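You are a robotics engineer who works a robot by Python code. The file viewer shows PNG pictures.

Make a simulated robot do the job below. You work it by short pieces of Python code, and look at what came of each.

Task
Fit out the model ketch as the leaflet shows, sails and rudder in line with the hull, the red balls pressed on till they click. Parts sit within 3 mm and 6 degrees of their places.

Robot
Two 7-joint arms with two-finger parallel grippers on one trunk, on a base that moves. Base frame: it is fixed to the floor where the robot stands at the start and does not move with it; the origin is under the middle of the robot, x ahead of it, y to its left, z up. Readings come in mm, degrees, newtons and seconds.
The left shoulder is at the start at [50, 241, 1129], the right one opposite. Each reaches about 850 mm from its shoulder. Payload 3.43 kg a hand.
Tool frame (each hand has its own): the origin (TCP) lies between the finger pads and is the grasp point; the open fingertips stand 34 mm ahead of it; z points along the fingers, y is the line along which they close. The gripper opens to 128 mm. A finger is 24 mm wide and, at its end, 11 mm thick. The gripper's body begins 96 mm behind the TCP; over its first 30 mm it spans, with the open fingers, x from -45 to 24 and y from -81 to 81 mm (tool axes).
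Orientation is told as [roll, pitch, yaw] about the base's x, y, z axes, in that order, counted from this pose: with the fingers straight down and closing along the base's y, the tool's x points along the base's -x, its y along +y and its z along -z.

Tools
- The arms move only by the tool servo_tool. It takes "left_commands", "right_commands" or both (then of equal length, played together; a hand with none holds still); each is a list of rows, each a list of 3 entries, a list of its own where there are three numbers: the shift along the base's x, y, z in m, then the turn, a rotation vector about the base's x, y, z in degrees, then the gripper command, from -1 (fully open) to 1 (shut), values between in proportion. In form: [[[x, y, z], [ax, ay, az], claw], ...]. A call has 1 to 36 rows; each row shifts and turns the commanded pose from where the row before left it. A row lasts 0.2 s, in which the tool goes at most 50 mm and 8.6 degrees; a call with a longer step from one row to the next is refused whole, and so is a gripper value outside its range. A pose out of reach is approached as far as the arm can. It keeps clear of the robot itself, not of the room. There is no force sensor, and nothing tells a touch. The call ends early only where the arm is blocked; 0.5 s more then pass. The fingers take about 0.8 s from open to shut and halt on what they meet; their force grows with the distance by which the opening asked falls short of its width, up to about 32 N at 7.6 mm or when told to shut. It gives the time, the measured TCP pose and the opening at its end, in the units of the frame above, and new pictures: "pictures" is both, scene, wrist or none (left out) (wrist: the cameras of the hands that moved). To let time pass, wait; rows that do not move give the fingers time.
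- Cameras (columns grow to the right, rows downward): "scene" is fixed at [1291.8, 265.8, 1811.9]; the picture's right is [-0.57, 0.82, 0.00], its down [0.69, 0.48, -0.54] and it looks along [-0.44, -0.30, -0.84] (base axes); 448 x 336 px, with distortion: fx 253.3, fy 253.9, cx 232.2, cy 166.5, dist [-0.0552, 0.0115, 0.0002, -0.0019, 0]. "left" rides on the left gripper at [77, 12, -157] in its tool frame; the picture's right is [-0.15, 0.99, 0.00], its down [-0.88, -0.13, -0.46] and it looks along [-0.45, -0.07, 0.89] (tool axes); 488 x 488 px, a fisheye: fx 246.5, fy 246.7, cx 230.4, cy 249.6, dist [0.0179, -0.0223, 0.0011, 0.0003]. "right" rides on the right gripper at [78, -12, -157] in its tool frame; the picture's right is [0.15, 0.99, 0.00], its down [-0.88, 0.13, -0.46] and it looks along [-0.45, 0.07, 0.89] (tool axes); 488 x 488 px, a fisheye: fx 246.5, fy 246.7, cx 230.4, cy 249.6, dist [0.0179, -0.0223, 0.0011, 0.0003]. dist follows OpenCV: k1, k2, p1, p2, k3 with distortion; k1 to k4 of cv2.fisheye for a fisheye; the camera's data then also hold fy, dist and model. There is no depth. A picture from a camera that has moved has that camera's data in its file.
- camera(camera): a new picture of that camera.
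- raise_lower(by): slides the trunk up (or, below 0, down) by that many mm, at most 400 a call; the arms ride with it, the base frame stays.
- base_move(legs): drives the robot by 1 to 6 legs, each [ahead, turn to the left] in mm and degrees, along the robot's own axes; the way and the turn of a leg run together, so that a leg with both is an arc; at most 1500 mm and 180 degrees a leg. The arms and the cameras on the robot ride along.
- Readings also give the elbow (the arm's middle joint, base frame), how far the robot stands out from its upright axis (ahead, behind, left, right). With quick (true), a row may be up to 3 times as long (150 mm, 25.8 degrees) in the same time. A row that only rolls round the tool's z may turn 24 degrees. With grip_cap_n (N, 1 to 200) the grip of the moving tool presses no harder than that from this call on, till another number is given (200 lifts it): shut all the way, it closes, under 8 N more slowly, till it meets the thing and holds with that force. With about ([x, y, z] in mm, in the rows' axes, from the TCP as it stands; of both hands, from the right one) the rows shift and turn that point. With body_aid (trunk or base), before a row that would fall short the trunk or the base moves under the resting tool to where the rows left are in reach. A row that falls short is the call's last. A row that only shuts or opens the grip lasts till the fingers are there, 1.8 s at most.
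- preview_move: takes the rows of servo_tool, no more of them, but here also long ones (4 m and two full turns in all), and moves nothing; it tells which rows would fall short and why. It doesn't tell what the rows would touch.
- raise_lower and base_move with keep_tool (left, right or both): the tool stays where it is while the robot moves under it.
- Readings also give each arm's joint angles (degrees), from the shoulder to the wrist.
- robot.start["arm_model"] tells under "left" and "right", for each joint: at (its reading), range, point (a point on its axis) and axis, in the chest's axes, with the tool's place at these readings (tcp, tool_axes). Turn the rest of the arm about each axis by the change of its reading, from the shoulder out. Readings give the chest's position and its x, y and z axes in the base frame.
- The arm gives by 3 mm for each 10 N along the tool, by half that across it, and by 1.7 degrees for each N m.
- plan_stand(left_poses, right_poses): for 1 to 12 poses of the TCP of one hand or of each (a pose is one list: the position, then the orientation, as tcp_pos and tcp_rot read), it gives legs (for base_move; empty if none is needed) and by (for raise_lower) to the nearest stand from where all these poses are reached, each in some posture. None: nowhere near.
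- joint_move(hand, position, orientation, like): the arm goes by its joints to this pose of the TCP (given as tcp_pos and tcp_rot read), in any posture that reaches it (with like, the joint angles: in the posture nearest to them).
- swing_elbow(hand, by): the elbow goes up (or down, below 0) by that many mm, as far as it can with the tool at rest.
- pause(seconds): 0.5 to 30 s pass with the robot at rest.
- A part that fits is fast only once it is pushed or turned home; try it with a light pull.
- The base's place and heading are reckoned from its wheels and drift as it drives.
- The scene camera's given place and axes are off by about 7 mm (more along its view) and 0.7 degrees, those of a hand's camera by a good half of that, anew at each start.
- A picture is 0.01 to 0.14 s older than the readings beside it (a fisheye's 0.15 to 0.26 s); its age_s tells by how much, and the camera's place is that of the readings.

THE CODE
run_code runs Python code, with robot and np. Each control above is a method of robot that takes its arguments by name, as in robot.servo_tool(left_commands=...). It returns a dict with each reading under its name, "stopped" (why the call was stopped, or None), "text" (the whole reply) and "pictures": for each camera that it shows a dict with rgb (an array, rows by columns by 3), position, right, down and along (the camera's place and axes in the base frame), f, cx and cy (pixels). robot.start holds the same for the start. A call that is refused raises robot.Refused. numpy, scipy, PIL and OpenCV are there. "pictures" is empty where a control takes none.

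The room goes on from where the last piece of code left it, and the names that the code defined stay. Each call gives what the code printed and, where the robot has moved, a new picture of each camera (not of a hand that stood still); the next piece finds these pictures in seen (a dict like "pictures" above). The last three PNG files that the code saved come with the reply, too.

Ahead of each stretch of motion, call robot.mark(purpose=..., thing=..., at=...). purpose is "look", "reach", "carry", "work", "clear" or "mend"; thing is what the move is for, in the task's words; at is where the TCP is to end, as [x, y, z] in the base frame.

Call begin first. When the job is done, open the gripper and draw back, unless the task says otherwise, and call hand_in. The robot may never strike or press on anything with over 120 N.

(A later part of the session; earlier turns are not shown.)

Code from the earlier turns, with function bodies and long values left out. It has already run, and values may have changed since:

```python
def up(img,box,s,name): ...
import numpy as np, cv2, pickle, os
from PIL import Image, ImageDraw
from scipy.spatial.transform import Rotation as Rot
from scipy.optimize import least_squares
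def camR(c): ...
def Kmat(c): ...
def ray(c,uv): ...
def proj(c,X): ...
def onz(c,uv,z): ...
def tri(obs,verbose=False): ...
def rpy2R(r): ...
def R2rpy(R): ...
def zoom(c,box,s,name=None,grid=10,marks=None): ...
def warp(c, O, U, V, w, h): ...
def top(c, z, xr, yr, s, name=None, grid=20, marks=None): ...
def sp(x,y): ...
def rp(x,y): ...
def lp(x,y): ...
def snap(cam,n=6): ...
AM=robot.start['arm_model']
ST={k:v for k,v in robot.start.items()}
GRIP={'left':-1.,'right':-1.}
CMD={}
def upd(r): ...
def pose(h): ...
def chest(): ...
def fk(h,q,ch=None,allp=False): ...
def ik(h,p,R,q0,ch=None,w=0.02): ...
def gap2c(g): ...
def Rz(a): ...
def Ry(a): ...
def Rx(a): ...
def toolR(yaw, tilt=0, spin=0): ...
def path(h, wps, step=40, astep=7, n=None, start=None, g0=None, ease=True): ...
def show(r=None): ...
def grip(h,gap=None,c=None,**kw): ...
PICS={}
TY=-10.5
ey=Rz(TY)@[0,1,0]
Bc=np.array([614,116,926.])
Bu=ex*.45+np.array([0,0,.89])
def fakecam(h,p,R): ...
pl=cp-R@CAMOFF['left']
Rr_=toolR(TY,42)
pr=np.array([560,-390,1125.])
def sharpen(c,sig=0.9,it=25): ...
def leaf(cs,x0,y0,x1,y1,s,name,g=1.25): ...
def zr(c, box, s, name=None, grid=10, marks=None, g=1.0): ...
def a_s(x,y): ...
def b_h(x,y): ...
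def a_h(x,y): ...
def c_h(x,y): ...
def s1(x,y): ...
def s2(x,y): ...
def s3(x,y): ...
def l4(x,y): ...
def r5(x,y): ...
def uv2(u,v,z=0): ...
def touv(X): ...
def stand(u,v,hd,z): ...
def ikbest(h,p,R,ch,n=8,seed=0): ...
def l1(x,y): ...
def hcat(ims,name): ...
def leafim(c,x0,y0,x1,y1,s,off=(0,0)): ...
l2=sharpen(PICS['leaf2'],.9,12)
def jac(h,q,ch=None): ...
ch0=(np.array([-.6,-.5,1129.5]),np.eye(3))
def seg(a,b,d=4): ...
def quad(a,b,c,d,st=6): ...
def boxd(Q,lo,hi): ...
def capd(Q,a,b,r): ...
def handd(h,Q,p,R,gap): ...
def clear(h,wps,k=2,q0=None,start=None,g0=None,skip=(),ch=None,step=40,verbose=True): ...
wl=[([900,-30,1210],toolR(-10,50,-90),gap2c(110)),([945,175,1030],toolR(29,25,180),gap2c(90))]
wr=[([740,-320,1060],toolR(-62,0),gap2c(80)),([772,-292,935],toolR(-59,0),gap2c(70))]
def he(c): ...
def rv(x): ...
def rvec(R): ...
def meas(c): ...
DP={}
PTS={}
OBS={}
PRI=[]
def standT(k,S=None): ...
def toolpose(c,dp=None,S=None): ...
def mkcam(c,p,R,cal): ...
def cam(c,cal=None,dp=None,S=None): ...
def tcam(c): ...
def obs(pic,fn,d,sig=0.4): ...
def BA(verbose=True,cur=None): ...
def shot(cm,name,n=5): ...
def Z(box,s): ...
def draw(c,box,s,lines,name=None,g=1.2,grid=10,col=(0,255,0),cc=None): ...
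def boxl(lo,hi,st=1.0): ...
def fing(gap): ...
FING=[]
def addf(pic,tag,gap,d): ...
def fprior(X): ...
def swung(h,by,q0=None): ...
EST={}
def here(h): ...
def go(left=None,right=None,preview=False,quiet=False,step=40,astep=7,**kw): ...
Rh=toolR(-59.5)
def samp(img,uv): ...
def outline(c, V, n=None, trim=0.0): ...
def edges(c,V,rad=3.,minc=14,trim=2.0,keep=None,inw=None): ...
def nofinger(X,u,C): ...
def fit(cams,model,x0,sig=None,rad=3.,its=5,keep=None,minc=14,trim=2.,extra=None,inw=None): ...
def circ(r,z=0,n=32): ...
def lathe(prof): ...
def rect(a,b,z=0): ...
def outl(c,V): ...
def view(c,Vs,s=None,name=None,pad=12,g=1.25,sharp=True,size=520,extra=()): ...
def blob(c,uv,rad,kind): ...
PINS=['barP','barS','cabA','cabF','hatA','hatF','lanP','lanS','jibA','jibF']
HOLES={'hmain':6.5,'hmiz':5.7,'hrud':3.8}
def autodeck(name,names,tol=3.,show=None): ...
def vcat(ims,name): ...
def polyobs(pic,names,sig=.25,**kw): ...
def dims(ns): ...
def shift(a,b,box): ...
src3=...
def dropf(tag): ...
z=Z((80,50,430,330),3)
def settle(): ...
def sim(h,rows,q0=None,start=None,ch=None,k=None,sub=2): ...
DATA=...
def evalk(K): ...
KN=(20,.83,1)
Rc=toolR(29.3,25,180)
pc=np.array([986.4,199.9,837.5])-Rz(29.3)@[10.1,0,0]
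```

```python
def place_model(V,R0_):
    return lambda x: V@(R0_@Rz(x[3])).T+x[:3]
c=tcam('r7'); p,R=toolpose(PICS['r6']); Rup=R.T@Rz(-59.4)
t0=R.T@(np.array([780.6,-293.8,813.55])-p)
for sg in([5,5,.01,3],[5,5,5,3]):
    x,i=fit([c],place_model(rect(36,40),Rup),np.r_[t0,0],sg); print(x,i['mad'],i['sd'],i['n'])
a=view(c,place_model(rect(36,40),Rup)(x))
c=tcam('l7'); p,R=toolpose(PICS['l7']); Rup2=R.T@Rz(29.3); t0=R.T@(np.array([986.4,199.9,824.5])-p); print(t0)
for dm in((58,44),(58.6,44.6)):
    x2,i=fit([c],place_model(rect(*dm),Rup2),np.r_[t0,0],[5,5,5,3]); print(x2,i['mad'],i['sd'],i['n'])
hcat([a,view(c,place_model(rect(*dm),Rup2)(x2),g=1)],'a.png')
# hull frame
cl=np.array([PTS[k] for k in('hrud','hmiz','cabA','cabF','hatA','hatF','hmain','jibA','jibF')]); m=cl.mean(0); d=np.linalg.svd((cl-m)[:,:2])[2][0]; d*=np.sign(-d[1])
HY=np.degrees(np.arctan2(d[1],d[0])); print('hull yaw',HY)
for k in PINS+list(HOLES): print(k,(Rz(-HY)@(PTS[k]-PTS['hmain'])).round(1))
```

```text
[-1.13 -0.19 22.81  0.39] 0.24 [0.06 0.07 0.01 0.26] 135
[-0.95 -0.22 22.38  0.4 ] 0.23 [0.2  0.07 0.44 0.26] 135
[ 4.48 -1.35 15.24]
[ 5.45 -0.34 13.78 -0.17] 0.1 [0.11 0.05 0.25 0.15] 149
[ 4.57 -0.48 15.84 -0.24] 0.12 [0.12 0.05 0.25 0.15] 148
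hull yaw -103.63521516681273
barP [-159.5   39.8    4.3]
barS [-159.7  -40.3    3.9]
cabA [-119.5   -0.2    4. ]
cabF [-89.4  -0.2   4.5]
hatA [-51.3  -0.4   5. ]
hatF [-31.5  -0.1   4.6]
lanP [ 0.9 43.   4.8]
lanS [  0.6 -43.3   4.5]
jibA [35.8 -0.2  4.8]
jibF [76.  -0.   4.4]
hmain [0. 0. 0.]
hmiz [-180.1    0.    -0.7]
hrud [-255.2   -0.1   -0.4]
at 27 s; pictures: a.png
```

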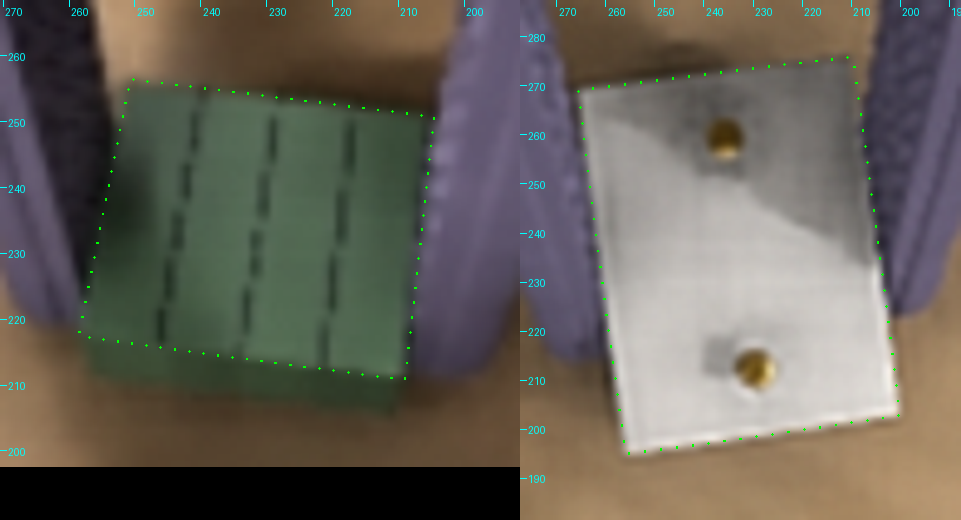

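```python
HULL={'o':PTS['hmain'].copy(),'yaw':HY}; HULL['o'][2]=901.7
def hp(s,t=0,z=0): return HULL['o']+Rz(HULL['yaw'])@np.array([s,t,z])
def toh(X): return Rz(-HULL['yaw'])@(np.array(X)-HULL['o'])
hat_t=np.array([-1.0,-0.2,22.6]); cab_t=np.array([5.0,-0.4,14.8])
RH=toolR(HY); ph=hp(-42,0,16)-RH@hat_t
wr=[(here('right')[0]+[-5,0,60],None),([700,-330,985],toolR(-75)),(ph+[0,0,45],RH),(ph+[0,0,27],RH,None,20)]
wl=[(here('left')[0]+[-5,-3,50],None),([900,110,1010],toolR(10,25,180))]
clear('right',wr); clear('left',wl)
if go(left=wl,right=wr,preview=True):
    robot.mark(purpose='carry',thing='hatch',at=ph.tolist())
    go(left=wl,right=wr); settle(); shot('right','r8',6); shot('left','l8',8)
    print(autodeck('r8',['barP','barS','cabA','cabF','lanP','lanS','hmiz','hrud','jibA','jibF'],tol=4))
    c=cam('r8'); zr(c,(130,40,360,310),4.5,'a.png',marks=proj(c,np.array([PTS[k] for k in PINS+list(HOLES)])),g=1.1)
```

```text
right 12 rows; end q [ 109.   53. -117.  131.  -89.   74.  -24.] elbow [ 442. -540. 1286.] maxerr 0.0 margins [60. 26. 30. 13. 75. 39. 85.] 
    {'miz': (64, 'body', 0), 'red': (50, 'body', 0), 'deck': (28, 'fing', 11)}
left 7 rows; end q [ 110.   71. -114.  113. -111.   76.   77.] elbow [ 573.  462. 1261.] maxerr 0.0 margins [60. 76. 27. 31. 49. 39. 84.] 
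    {'board': (53, 'fore', 0)}
12 rows: every row is in reach
left rows 12 at [ 898.   110.  1009.4] err [-2.   0.  -0.6] [-0.2 -0.4 -0.1] gap 43.5 q [ 110.   71. -115.  114. -111.   76.   78.] el [ 572.  462. 1261.]
right rows 12 at [ 523.6 -396.1  965.1] err [-1.8 -1.9 -2.2] [ 0.3  0.  -0.3] gap 39.5 q [ 108.   54. -116.  131.  -89.   75.  -24.] el [ 437. -542. 1281.]
t 29.8 chest [295.0, -76.4, 1229.0]
{'barP': [-1.6, 0.2], 'barS': [-1.7, 0.6], 'cabA': [-1.5, 0.5], 'cabF': [-1.5, 0.4], 'lanP': None, 'lanS': None, 'hmiz': [-1.6, 0.7], 'hrud': [-1.0, 1.0], 'jibA': [-1.5, -0.4]}
at 30 s; pictures: scene, right, left, a.png
```

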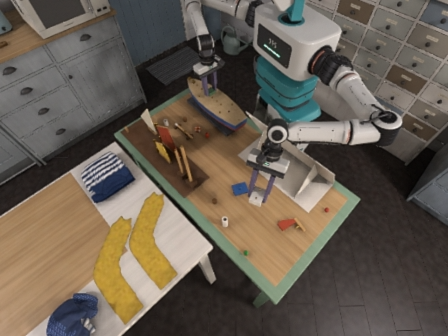

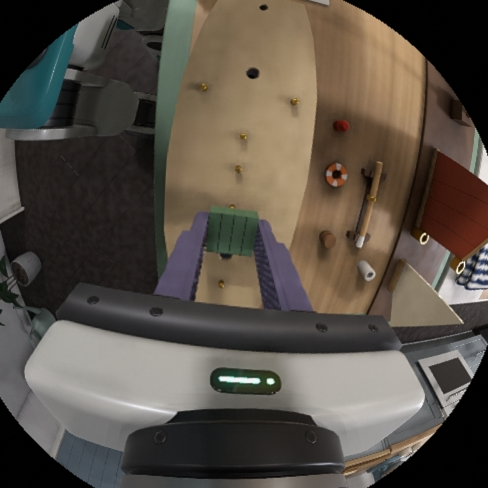

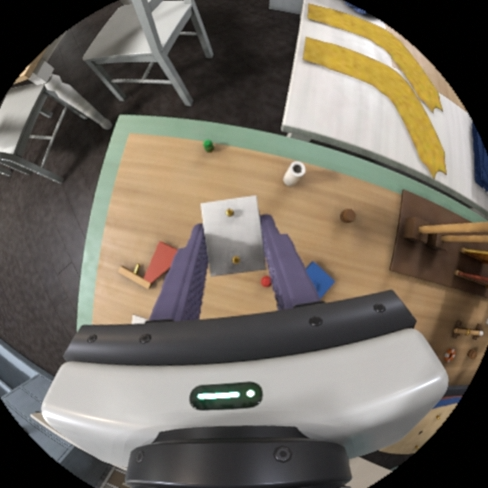

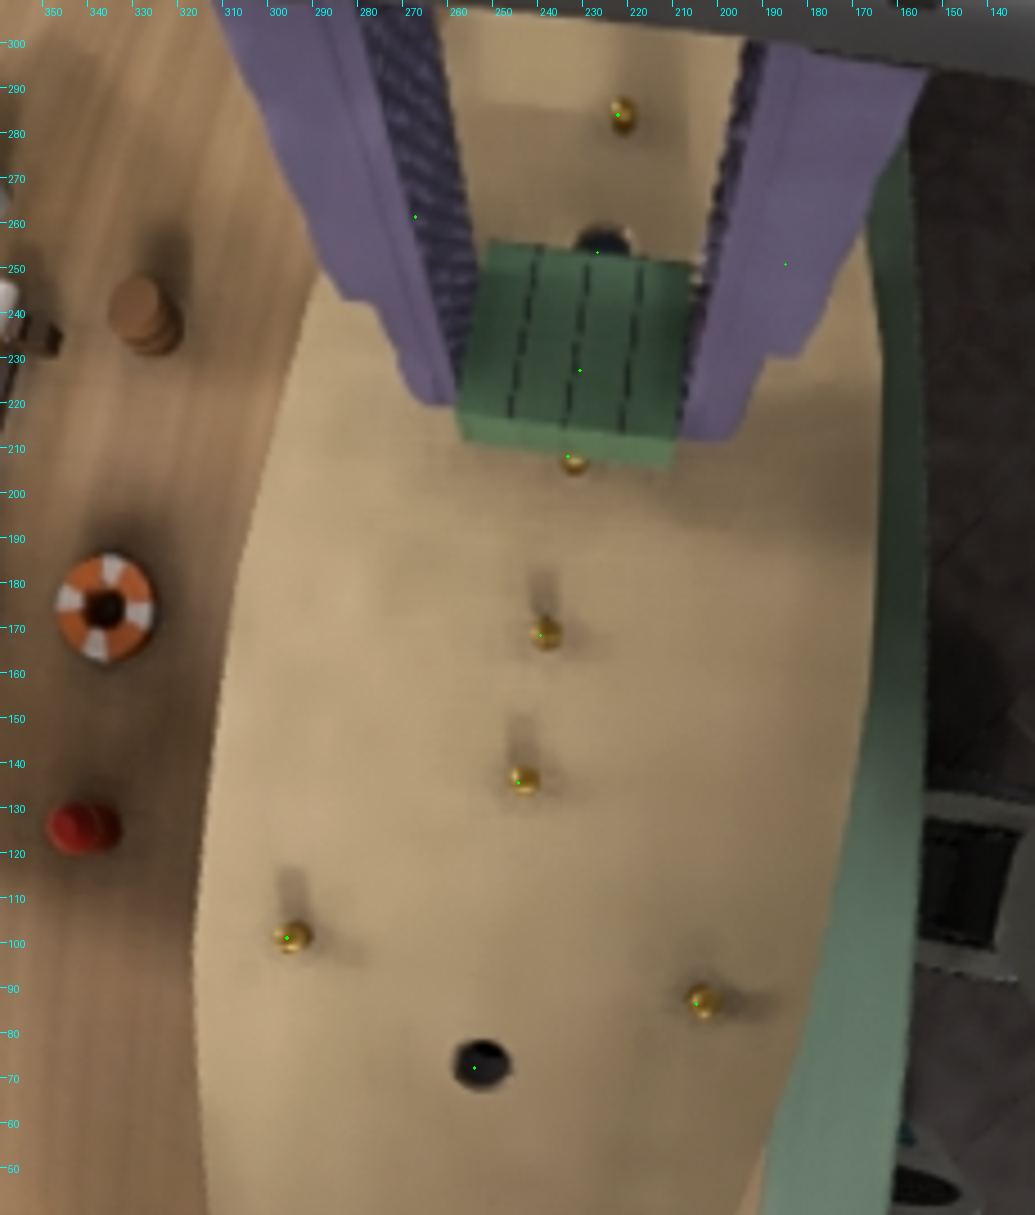

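```python
z=Z((130,40,360,310),4.5); obs('r8',z,{'ringC':(105,608),'red':(85,827),'bar1top':(138,307)},.4)
def hullfit(verbose=True):
    D={'hmain':(0,0,0),'hmiz':(-180,0,0),'hrud':(-255,0,0),'barP':(-160,40,4.5),'barS':(-160,-40,4.5),'cabA':(-120,0,4.5),'cabF':(-90,0,4.5),'hatA':(-52,0,4.5),'hatF':(-32,0,4.5),'lanP':(0,43,4.5),'lanS':(0,-43,4.5),'jibA':(35.5,0,4.5),'jibF':(75.5,0,4.5)}
    A=np.array(list(D.values())); B=np.array([PTS[k] for k in D]); w=np.array([2 if k[:2] in('hm','hr') else 1 for k in D])[:,None]
    r=least_squares(lambda x:((A@Rz(x[3]).T+x[:3]-B)*w).ravel(),np.r_[HULL['o'],HULL['yaw']]); HULL['o']=r.x[:3]; HULL['yaw']=r.x[3]
    if verbose: print(HULL,{k:toh(PTS[k]).round(1).tolist() for k in D})
SD,RES=BA(); hullfit()
print({k[1]:v.round(1).tolist() for k,v in RES.items() if k[0]=='r8'})
p,R=toolpose(PICS['r8']); print('DP',DP['r8'],'pose',p,'cmd',PICS['r8']['cmd'][0],'read',PICS['r8']['tcp'],'fk',fk('right',PICS['r8']['q'],PICS['r8']['chest'])[0])
c=tcam('r8'); Rup=R.T@Rz(HULL['yaw'])
x,i=fit([c],place_model(rect(36,40),Rup),np.r_[hat_t,0],[5,5,.3,3]); print(x,i['mad'],i['sd'])
print('hatch top in hull frame',toh(p+R@x[:3]),'rot',rvec(R@toolR(HULL['yaw']).T))
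```

```text
rms px 0.26 big {('hull1', 'sternP'): [-1.9, -0.0], ('hull1', 'bar1top'): [0.3, -1.3], ('hull1', 'roof3'): [1.3, -0.0], ('hull1', 'woodFL'): [1.3, 1.0]}
left [ 4.19 -1.07 -4.23  0.24  0.08  0.39] [0.88 0.76 0.93 0.18 0.19 0.13]
right [ 2.82 -0.62 -8.03 -0.   -0.09  0.23] [0.53 0.46 0.86 0.1  0.11 0.08]
scene [-5.33 -0.71 -5.06 -0.04 -0.22  0.02] [3.78 3.68 3.52 0.2  0.22 0.11]
stand 0 [-1.34 -0.05 -0.18] [1.28 0.91 0.13]
{'o': array([ 514.07, -435.75,  901.76]), 'yaw': np.float64(-103.7033614439321)} {'hmain': [-0.1, 0.1, 0.1], 'hmiz': [-180.4, 0.1, -0.5], 'hrud': [-255.4, 0.1, -0.1], 'barP': [-159.8, 39.9, 4.6], 'barS': [-159.9, -40.5, 4.5], 'cabA': [-119.7, -0.1, 4.2], 'cabF': [-89.6, -0.1, 4.7], 'hatA': [-51.5, -0.3, 5.2], 'hatF': [-31.6, -0.0, 4.7], 'lanP': [0.8, 43.2, 4.9], 'lanS': [0.5, -43.2, 4.6], 'jibA': [35.7, -0.1, 4.9], 'jibF': [75.9, 0.1, 4.5]}
{'barP': [-0.0, 0.2], 'barS': [0.1, 0.1], 'cabA': [-0.0, -0.1], 'cabF': [-0.0, -0.1], 'hmiz': [0.0, -0.1], 'hrud': [-0.2, -0.3], 'jibA': [0.1, 0.1], 'ringC': [-0.3, 0.0], 'red': [0.3, 0.4], 'bar1top': [0.6, -0.1]}
DP [ 0.57  0.15  0.4   0.01 -0.03  0.03] pose [ 524.35 -396.29  966.29] cmd [ 525.4  -394.19  967.3 ] read [ 523.8 -396.1  965.3] fk [ 525.   -395.82  967.38]
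[-1.25 -0.77 22.54  0.17] 0.36 [0.12 0.09 0.26 0.27]
hatch top in hull frame [-39.65  -0.19  41.98] rot [ 0.33  0.04 -0.22]
at 30 s; pictures: none, as the robot has not moved
```

```python
c=tcam('r7'); p,R=toolpose(PICS['r6']); Rup=R.T@Rz(-59.4)
x,i=fit([c],place_model(rect(36,40),Rup),np.r_[hat_t,0],[5,5,1,3]); print(x,i['mad'],'z from world',(R.T@(np.mean([PTS['hat%d'%k] for k in(1,2,3,4)],0)-p))[2]); hat_t=x[:3]
Rpart=Rup@Rz(x[3])   # part axes in tool frame
RH=Rz(HULL['yaw'])@Rpart.T; print(R2rpy(RH))
def locate(name,names=None,prior=1.0,verbose=True):
    # tool pose of this picture from the known landmarks
    c=PICS[name]; L=[(b,v) for (a,b),v in OBS.items() if a==name and b in PTS and not b.startswith('T:') and (names is None or b in names)]
    X=np.array([PTS[b] for b,v in L]); U=np.array([v[0] for b,v in L]); sg=np.array([v[1] for b,v in L])[:,None]
    r=least_squares(lambda d:np.r_[((proj(cam(c,None,d),X)-U)/sg).ravel(),d/np.array([.7]*3+[.08]*3)/prior],np.zeros(6),loss='soft_l1',f_scale=2)
    DP[name]=r.x; p,R=toolpose(c)
    if verbose: print(name,len(L),'pts rms',np.sqrt(np.mean((proj(cam(c),X)-U)**2)).round(2),'dp',r.x,'vs cmd',None if c.get('cmd') is None else (p-c['cmd'][0]).round(2))
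    EST[c['cam']]=(p,R); return p,R
EST['right']=toolpose(PICS['r8'])
ph=hp(-42,0,16)-RH@hat_t
go(right=[(ph+[0,0,12],RH,None,10)]); settle(); shot('right','r9',6)
DP['r9']=DP['r8'].copy()
print(autodeck('r9',['barP','barS','cabA','cabF','hmiz','hrud','jibA','jibF'],tol=4)); p,R=locate('r9')
print('hatch top in hull frame',toh(p+R@hat_t),'rot',rvec(R@RH.T))
```

```text
[-0.58 -0.29 21.86  0.36] 0.24 z from world 22.487540496536788
[   0.26    0.04 -103.73]
right rows 3 at [ 525.3 -393.6  953.8] err [1.  0.8 2.2] [-0.1  0.1 -0.3] gap 39.5 q [ 106.   53. -117.  131.  -92.   73.  -22.] el [ 443. -539. 1277.]
t 31.2 chest [295.0, -76.4, 1229.0]
{'barP': [1.1, -0.5], 'barS': [0.6, -0.6], 'cabA': [0.9, -0.4], 'cabF': [0.9, -0.2], 'hmiz': [0.8, -0.3], 'jibA': [0.6, 0.1]}
r9 6 pts rms 0.09 dp [-0.13 -0.08 -0.22 -0.01  0.    0.01] vs cmd [1.18 1.53 1.04]
hatch top in hull frame [-43.73   0.71  29.04] rot [-0.07  0.2  -0.2 ]
at 32 s; pictures: scene, right
```

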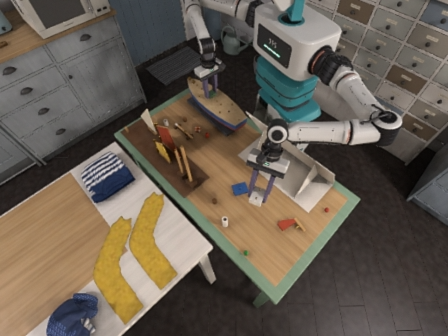

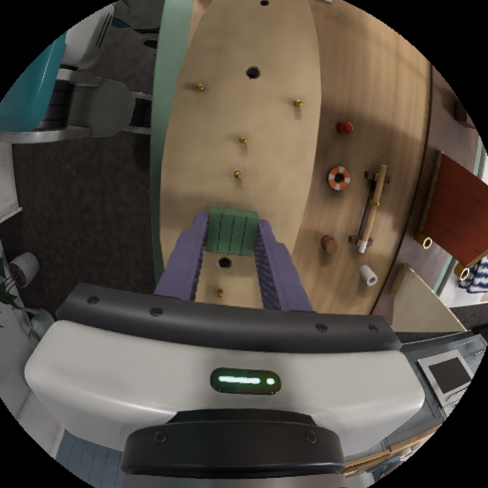

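```python
def look(h,name,names,n=None,tol=4,pause=True,prior=1.0):
    if pause: settle()
    shot(h,name,n or (5 if h=='right' else 8)); r=autodeck(name,names,tol=tol); locate(name,prior=prior,verbose=False)
    r=autodeck(name,names,tol=1.5); bad=[k for k in r if r[k] is None]
    if bad: print('not seen',bad)
    return locate(name,prior=prior)
go(right=[(ph+[0,0,11],RH,None,10)])
p,R=look('right','r10',['barP','barS','cabA','cabF','hmiz','hmain','jibA'])
print('hatch top in hull frame',toh(p+R@hat_t),'rot',rvec(R@RH.T))
```

```text
right rows 1 at [ 524.  -394.1  949.8] err [-0.3  0.3 -0.8] [-0.1  0.2  0.2] gap 39.5 q [ 106.   53. -117.  131.  -92.   73.  -23.] el [ 443. -540. 1275.]
t 32.2 chest [294.9, -76.5, 1229.0]
r10 7 pts rms 0.15 dp [-0.1  -0.09  0.43 -0.    0.    0.  ] vs cmd [-0.63  0.41 -0.29]
hatch top in hull frame [-42.19  -0.77  26.72] rot [-0.12  0.2   0.23]
at 33 s; pictures: scene
```

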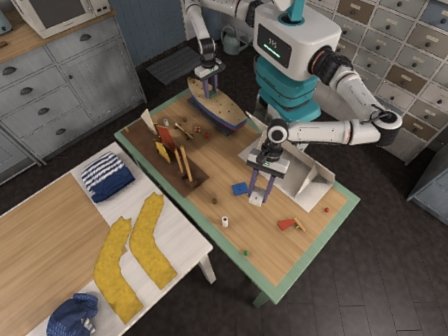

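```python
def blend(h,w=.5):
    p,R=EST[h]; pc_,Rc_=CMD[h]; EST[h]=(pc_+(p-pc_)*w, rv(rvec(R@Rc_.T)*w)@Rc_)
blend('right')
go(right=[(ph+[0,0,8.5],RH,None,5),(ph+[0,0,-0.5],RH,None,3)])
p,R=look('right','r11',['barP','barS','cabA','cabF','hmiz','hmain','jibA','jibF'])
c=tcam('r11'); M=lambda x:rect(36,40)@(Rpart@Rz(x[3])).T+x[:3]
x,i=fit([c],M,np.r_[hat_t,0],[5,5,5,3]); print(x,i['mad'],hat_t)
print('hatch top in hull frame',toh(p+R@hat_t),'rot',rvec(R@RH.T))
hcat([zr(PICS['r10'],(180,160,290,300),5,g=1.3),zr(PICS['r11'],(180,160,290,300),5,g=1.3)],'a.png')
```

```text
right rows 5 at [ 523.6 -393.7  941.3] err [-0.7  0.7  2.2] [ 0.1 -0.1  0.3] gap 39.5 q [ 104.   53. -118.  131.  -94.   72.  -23.] el [ 443. -542. 1270.]
t 33.8 chest [294.8, -76.1, 1229.1]
not seen ['hmain', 'jibA']
r11 5 pts rms 0.1 dp [ 0.38 -0.74 -0.05 -0.   -0.   -0.03] vs cmd [-0.16 -0.13  1.97]
[-0.73 -0.28 20.81  1.9 ] 0.37 [-0.58 -0.29 21.86]
hatch top in hull frame [-41.85  -0.11  17.46] rot [ 0.03 -0.04  0.32]
at 34 s; pictures: scene, right, a.png
```

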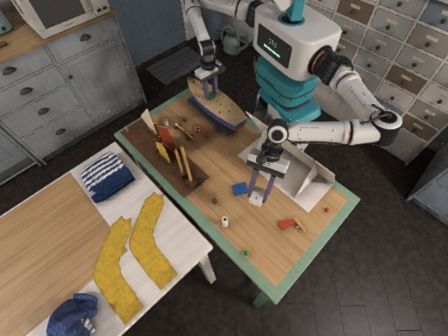

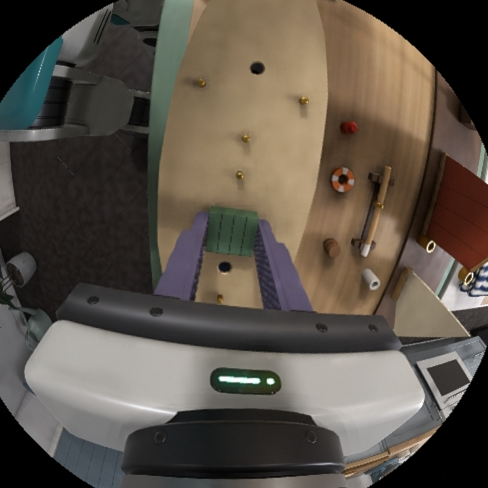

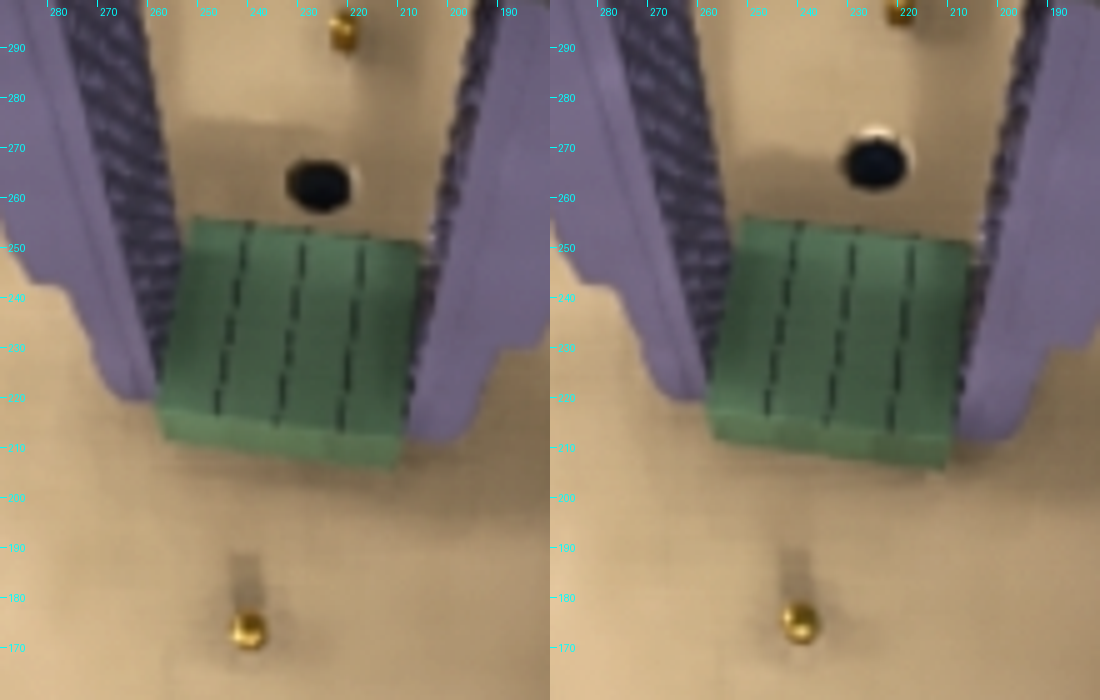

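```python
ZT=797.0
cams=[cam(k) for k in('r4','r5','r6','r8','r11','hull2')]
ringM=lambda x:lathe([(x[2],x[4]),(x[2],x[3])])+[x[0],x[1],0]
x,i=fit(cams,ringM,[*PTS['ringC'][:2],14.5,808,ZT],[3,3,2,4,1.5]); print('ring',x,i['mad'],i['sd']); xr=x
hcat([view(c,ringM(x),size=250,pad=5) for c in cams],'t0.png')
lanM=lambda x:lathe([(x[2],x[5]),(x[2],x[3]),(x[6],x[4])])+[x[0],x[1],0]
x,i=fit(cams,lanM,[*PTS['red'][:2],8,817,825,ZT,3],[3,3,2,4,4,1.5,2]); print('lantern',x,i['mad'],i['sd']); xl=x
hcat([view(c,lanM(x),size=250,pad=5) for c in cams],'t1.png')
barM=lambda x:lathe([(x[5],x[4]),(x[2],x[4]*.67+x[3]*.33),(x[2],x[4]*.33+x[3]*.67),(x[5],x[3])])+[x[0],x[1],0]
x,i=fit(cams+[cam('hull1'),cam('r3')],barM,[*PTS['bar1top'][:2],11,821,ZT,9.5],[3,3,2,4,1.5,2],minc=8); print('barrel',x,i['mad'],i['sd']); xb=x
hcat([view(c,barM(x),size=250,pad=5) for c in cams],'t2.png')
vcat(['t0.png','t1.png','t2.png'],'a.png')
for f in('t0.png','t1.png','t2.png'): os.remove(f)
```

```text
ring [ 672.97 -378.87   15.9   807.55  798.82] 0.26 [0.06 0.08 0.07 0.18 0.24]
lantern [ 679.01 -310.9     7.69  814.56  824.54  799.4     3.82] 0.23 [0.06 0.07 0.08 0.41 1.65 0.35 0.77]
barrel [ 660.69 -474.43   11.16  823.78  798.27    9.1 ] 0.22 [0.06 0.1  0.08 0.24 0.27 0.14]
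at 34 s; pictures: a.png
```

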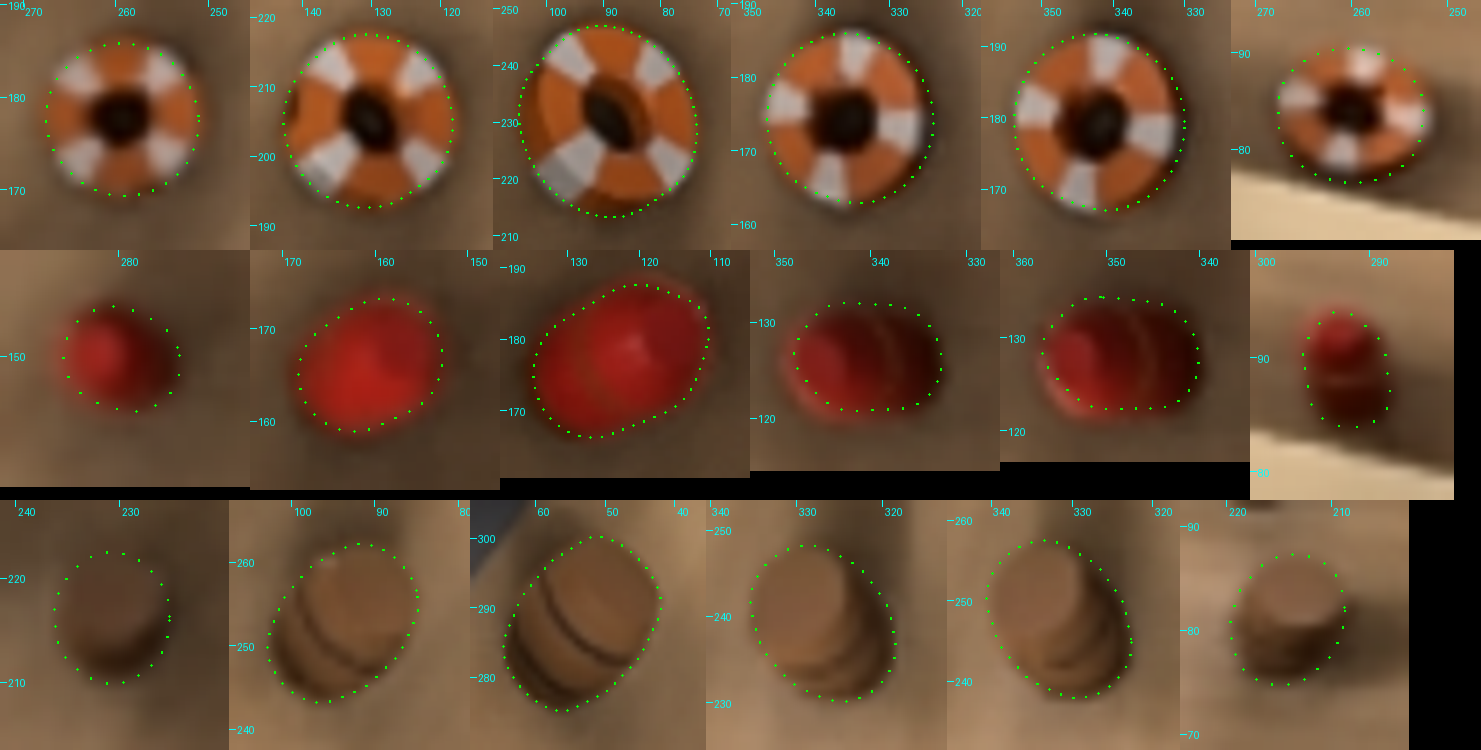

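```python
ZT=798.0
def leafz(c,x,y,w,s):
    O=Bc+ey*(230-(x-w)/3)+Bu*(170-(y-w)/3); im=warp(c,O,-ey/s,-Bu/s,int(2*w/3*s),int(2*w/3*s)); return Image.fromarray(np.clip(im*1.3,0,255).astype(np.uint8))
l1s=sharpen(PICS['leaf1'],.9,25)
hcat([leafz(l1s,1016,148,32,16),leafz(l2,1018,146,32,16),leafz(l1s,932,258,22,23),top(cam('r8'),807.5,(652,694),(-400,-358),8,grid=0)],'a.png')
robot.mark(purpose='clear',thing='hatch',at=(ph+[0,0,70]).tolist())
EST['right']=CMD['right']
go(right=[(ph+[0,0,1],None,gap2c(41))],quiet=True)
grip('right',gap=58)
go(right=[(ph+[0,0,75],None,None)]); 
p,R=look('right','r12',['barP','barS','cabA','cabF','hmiz','hmain','jibA','jibF','hrud'])
c=cam('r12'); M=lambda x:rect(36,40)@Rz(HULL['yaw']+x[3]).T+hp(*x[:3])
x,i=fit([c],M,[-42,0,16,0],[3,3,3,3]); print('hatch',x,i['mad'],i['sd']); view(c,M(x),name='b.png',pad=25)
```

```text
right rows 1 at [ 525.1 -394.8  940.2] err [ 0.8 -0.4 -0.4] [ 0.2 -0.4  0.3] gap 41.4 q [ 104.   54. -118.  131.  -95.   72.  -22.] el [ 443. -544. 1271.]
t 35.3 chest [295.1, -76.4, 1229.0]
right gap 58.1 [525.1, -394.8, 940.3] None
right rows 3 at [ 525.2 -394.9 1015. ] err [ 0.9 -0.5  0.4] [ 0.2 -0.4  0.3] gap 58.1 q [ 115.   55. -112.  132.  -80.   80.  -26.] el [ 427. -543. 1302.]
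t 37.2 chest [294.3, -77.4, 1224.7]
not seen ['hmain']
r12 8 pts rms 0.13 dp [-0.44 -0.23  0.41  0.    0.01  0.06] vs cmd [0.47 0.19 0.45]
hatch [-42.49   0.06  17.78   1.15] 0.21 [0.23 0.09 0.76 0.33]
at 38 s; pictures: scene, right, a.png, b.png
```

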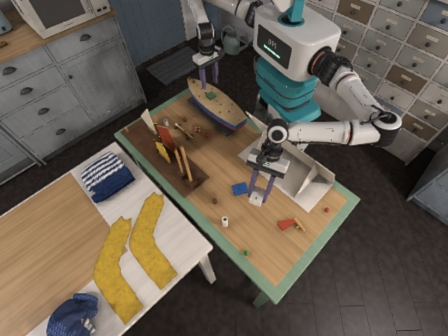

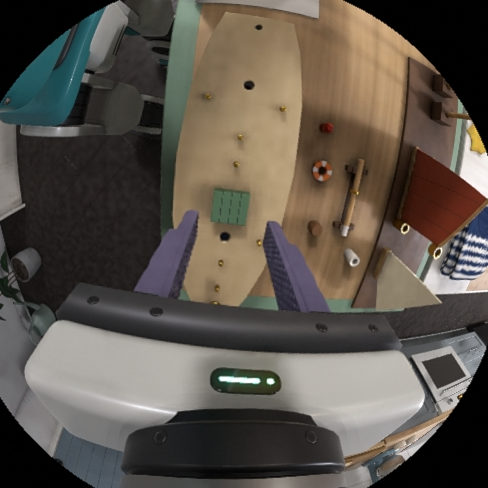

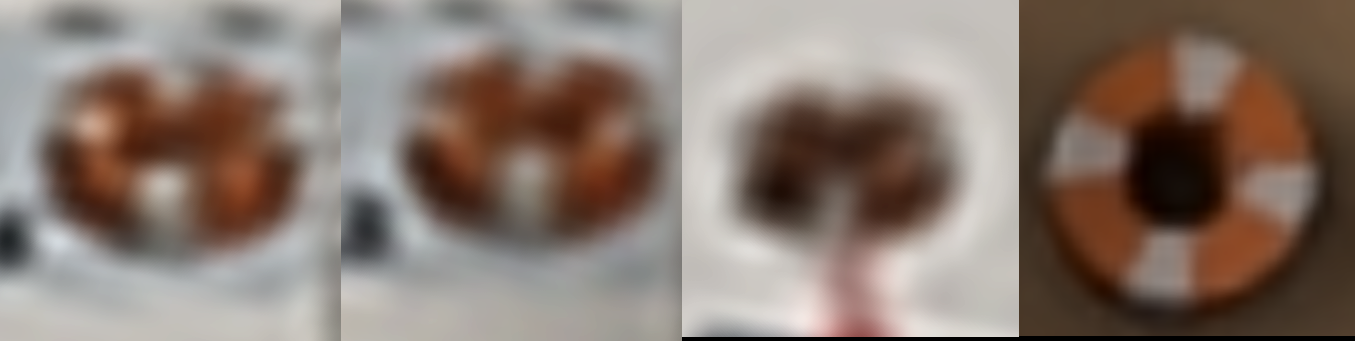

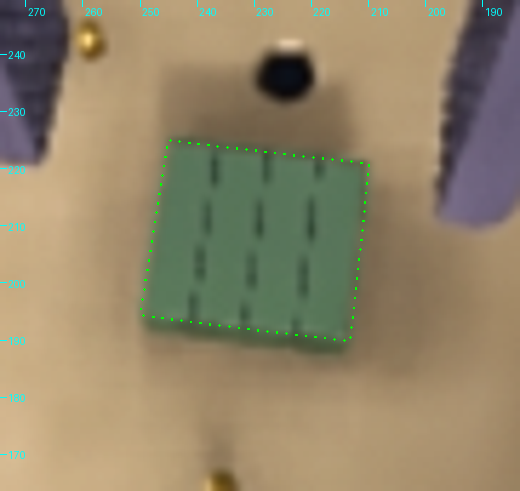

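```python
DK=1.0
ring0=np.array([673.0,-378.9,ZT]); Rg=toolR(-24.5); pg=ring0+[0,0,36.3]
blend('right')
wr=[([600,-388,1000],toolR(-60),gap2c(52)),(pg+[0,0,110],Rg,gap2c(48)),(pg+[0,0,25],Rg,None,30),(pg,Rg,None,14)]
clear('right',wr,start=here('right'))
c=tcam('l7'); p,R=toolpose(PICS['l7']); Rup2=R.T@Rz(29.3)
x2,i=fit([c],place_model(rect(58.4,44.4),Rup2),np.r_[cab_t,0],[5,5,5,3]); cab_t=x2[:3]; Rcab=Rup2@Rz(x2[3]); print(x2,'world top',p+R@cab_t)
RC=Rz(HULL['yaw'])@Rcab.T; pcab=hp(-105,0,DK+27)-RC@cab_t
wl=[([760,-110,1040],toolR(-45,25,180)),([620,-280,1020],toolR(-90,25,180)),(pcab+[0,0,40],RC),(pcab+[0,0,22],RC,None,20)]
o=clear('left',wl,start=here('left')); go(left=wl,preview=True)
if go(right=wr,preview=True):
    robot.mark(purpose='reach',thing='life ring',at=pg.tolist())
    go(right=wr); settle(); shot('right','r13',5)
    c=cam('r13'); view(c,ringM(xr),name='a.png',pad=35)
```

```text
right 17 rows; end q [  87.   28. -115.   91.  -93.   64. -114.] elbow [ 552. -453. 1204.] maxerr 0.0 margins [56. 51. 32. 13. 71. 36. 58.] 
    {'deck': (30, 'fing', 9)}
[ 5.12 -0.41 14.67 -0.21] world top [987.16 199.25 825.28]
left 19 rows; end q [  97.    5. -105.  111. -101.   52.   30.] elbow [ 706.  146. 1257.] maxerr 0.0 margins [59. 28. 33. 16. 53. 39. 95.] 
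    {'board': (28, 'body', 10), 'deck': (21, 'fing', 18)}
19 rows: every row is in reach
17 rows: every row is in reach
right rows 17 at [ 673.5 -378.4  834.1] err [ 0.5  0.5 -0.2] [-0.  -0.1 -0.2] gap 48.4 q [  86.   28. -114.   91.  -94.   64. -113.] el [ 551. -451. 1200.]
t 41.3 chest [294.8, -76.9, 1226.3]
at 42 s; pictures: scene, right, a.png
```

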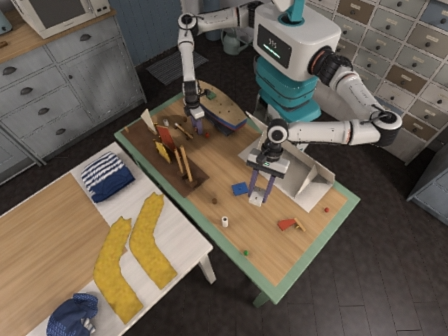

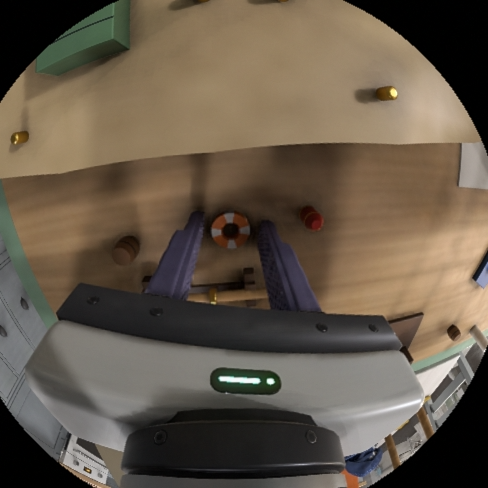

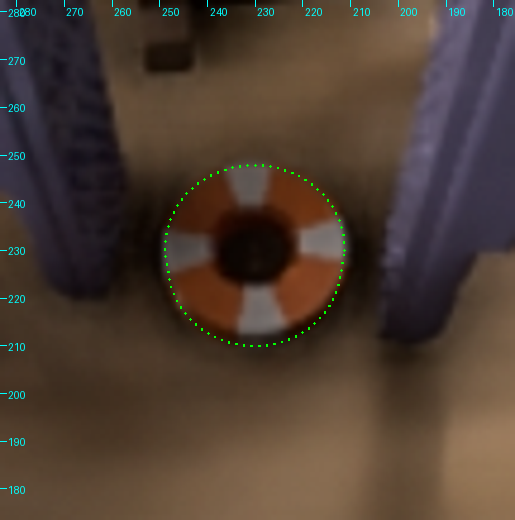

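```python
grip('right',c=1); settle(); shot('right','r14',6)
c=cam('r14')
pinV=lambda h=9,r=3,ch=1.5:lathe([(r,0),(r,h-ch),(r-ch*.8,h)])
hb=np.vstack([boxl([-60,-20,DK],[-24,20,DK+16],1.5)])@Rz(HULL['yaw']).T+HULL['o']
hcat([draw(c,(25,0,145,85),6,[hb]),view(c,pinV()+hp(-160,40,DK),pad=8),view(c,pinV()+hp(0,43,DK),pad=8)],'a.png')
ringV=lathe([(15.9,0),(15.9,9)])
p,R=toolpose(PICS['r14']); ct=tcam('r14'); Rup=R.T
M=lambda x:circ(x[3])@Rup.T+x[:3]
t0=R.T@(ring0+[0,0,9.3]-p)
x,i=fit([ct],M,np.r_[t0,6.8],[3,3,.01,2],rad=2); print('inner',x,i['mad']); a=view(ct,M(x),pad=20)
x1,i=fit([ct],lambda x:ringV@Rup.T+x,R.T@(ring0-p),[3,3,.01],keep=nofinger); print('outer',x1,i['mad']); hcat([a,view(ct,ringV@Rup.T+x1,pad=10)],'b.png')
```

```text
right gap 30.8 [673.9, -378.6, 834.1] None
inner [ 0.4   0.48 27.23  7.77] 0.24
outer [ 0.35  0.23 36.53] 0.29
at 43 s; pictures: scene, right, a.png, b.png
```

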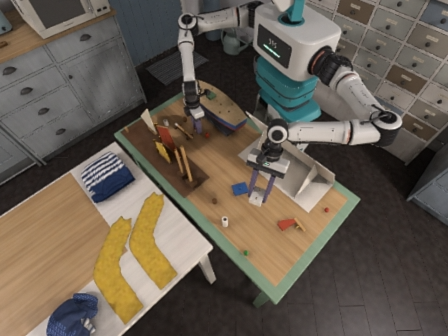

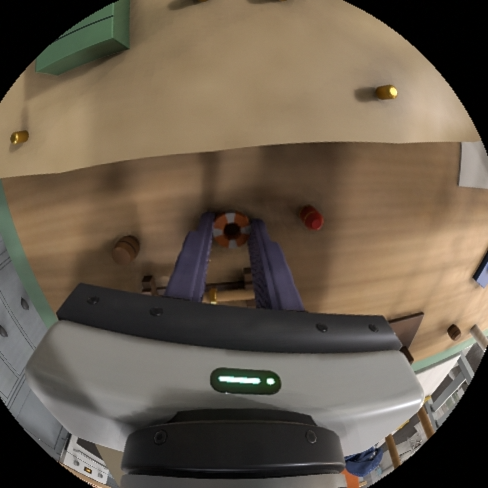

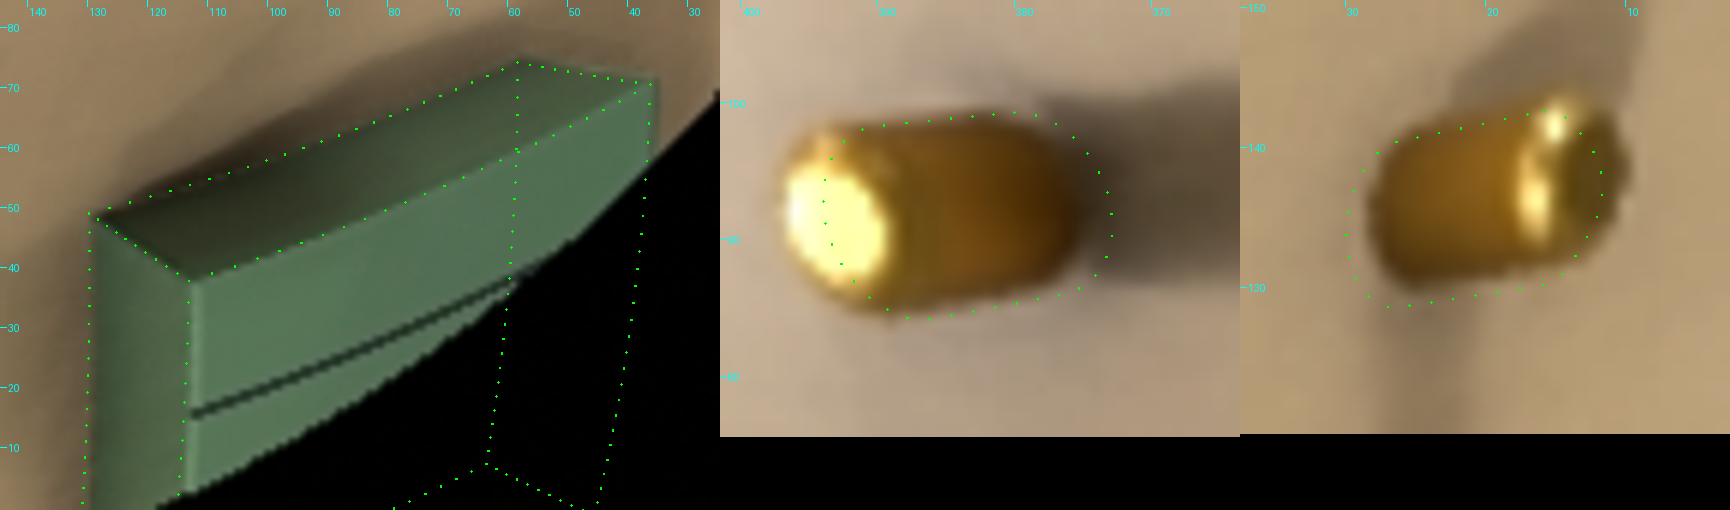

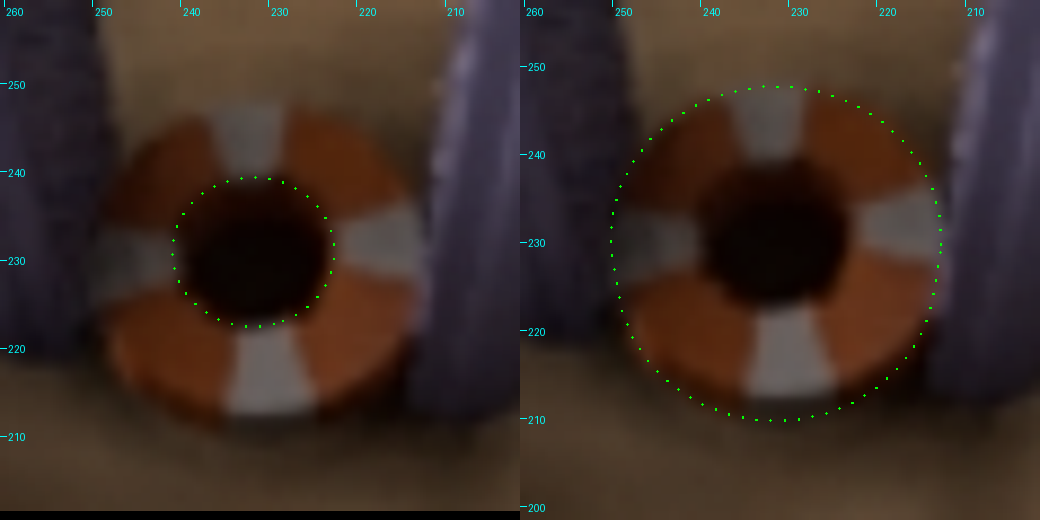

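```python
DK=1.5; ring_t=np.array([0.35,0.25,36.5]); Rring=toolpose(PICS['r14'])[1]
EST['right']=CMD['right']
pcab=hp(-105,0,DK+27.3)-RC@cab_t
wr=[(pg+[0,0,90],None),([680,-560,1000],toolR(-24.5))]
wl=[([790,-120,1055],toolR(-45,25,180)),([620,-290,1030],toolR(-90,25,180)),(pcab+[0,0,42],RC),(pcab+[0,0,20],RC,None,15)]
clear('right',wr,start=here('right')); clear('left',wl,start=here('left'))
if go(left=wl,right=wr,preview=True):
    robot.mark(purpose='carry',thing='cabin',at=pcab.tolist())
    go(left=wl,right=wr); settle(); shot('right','r15',6); shot('left','l15',10)
    c=cam('l15'); zr(sharpen(c,.9,8),(110,60,360,325),4.3,'a.png',marks=proj(c,np.array([PTS[k] for k in PINS+list(HOLES)])),g=1.1)
    c=cam('r15'); zr(c,(150,20,460,220),4,'b.png',marks=proj(c,np.array([PTS[k] for k in PINS+list(HOLES)])),g=1.1)
```

```text
right 9 rows; end q [ 102.   44. -108.   79.  -80.   83. -145.] elbow [ 486. -515. 1270.] maxerr 0.0 margins [68. 52. 34. 47. 72. 32. 27.] 
    {'deck': (51, 'body', 0)}
left 20 rows; end q [  96.    5. -105.  111. -102.   52.   30.] elbow [ 707.  146. 1256.] maxerr 0.0 margins [59. 28. 33. 21. 53. 39. 95.] 
    {'board': (47, 'body', 10), 'deck': (19, 'fing', 19)}
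20 rows: every row is in reach
left rows 20 at [ 540.2 -323.8  959.7] err [-0.8 -0.7 -2. ] [0.1 0.3 0.1] gap 43.5 q [  97.    5. -105.  110. -101.   51.   30.] el [ 704.  146. 1257.]
right rows 20 at [ 679.9 -561.4  999.9] err [-0.1 -1.4 -0.1] [-0.  -0.1 -0.3] gap 30.8 q [ 103.   44. -109.   80.  -79.   82. -145.] el [ 484. -517. 1270.]
t 47.8 chest [294.4, -75.7, 1225.5]
at 48 s; pictures: scene, right, left, a.png, b.png
```

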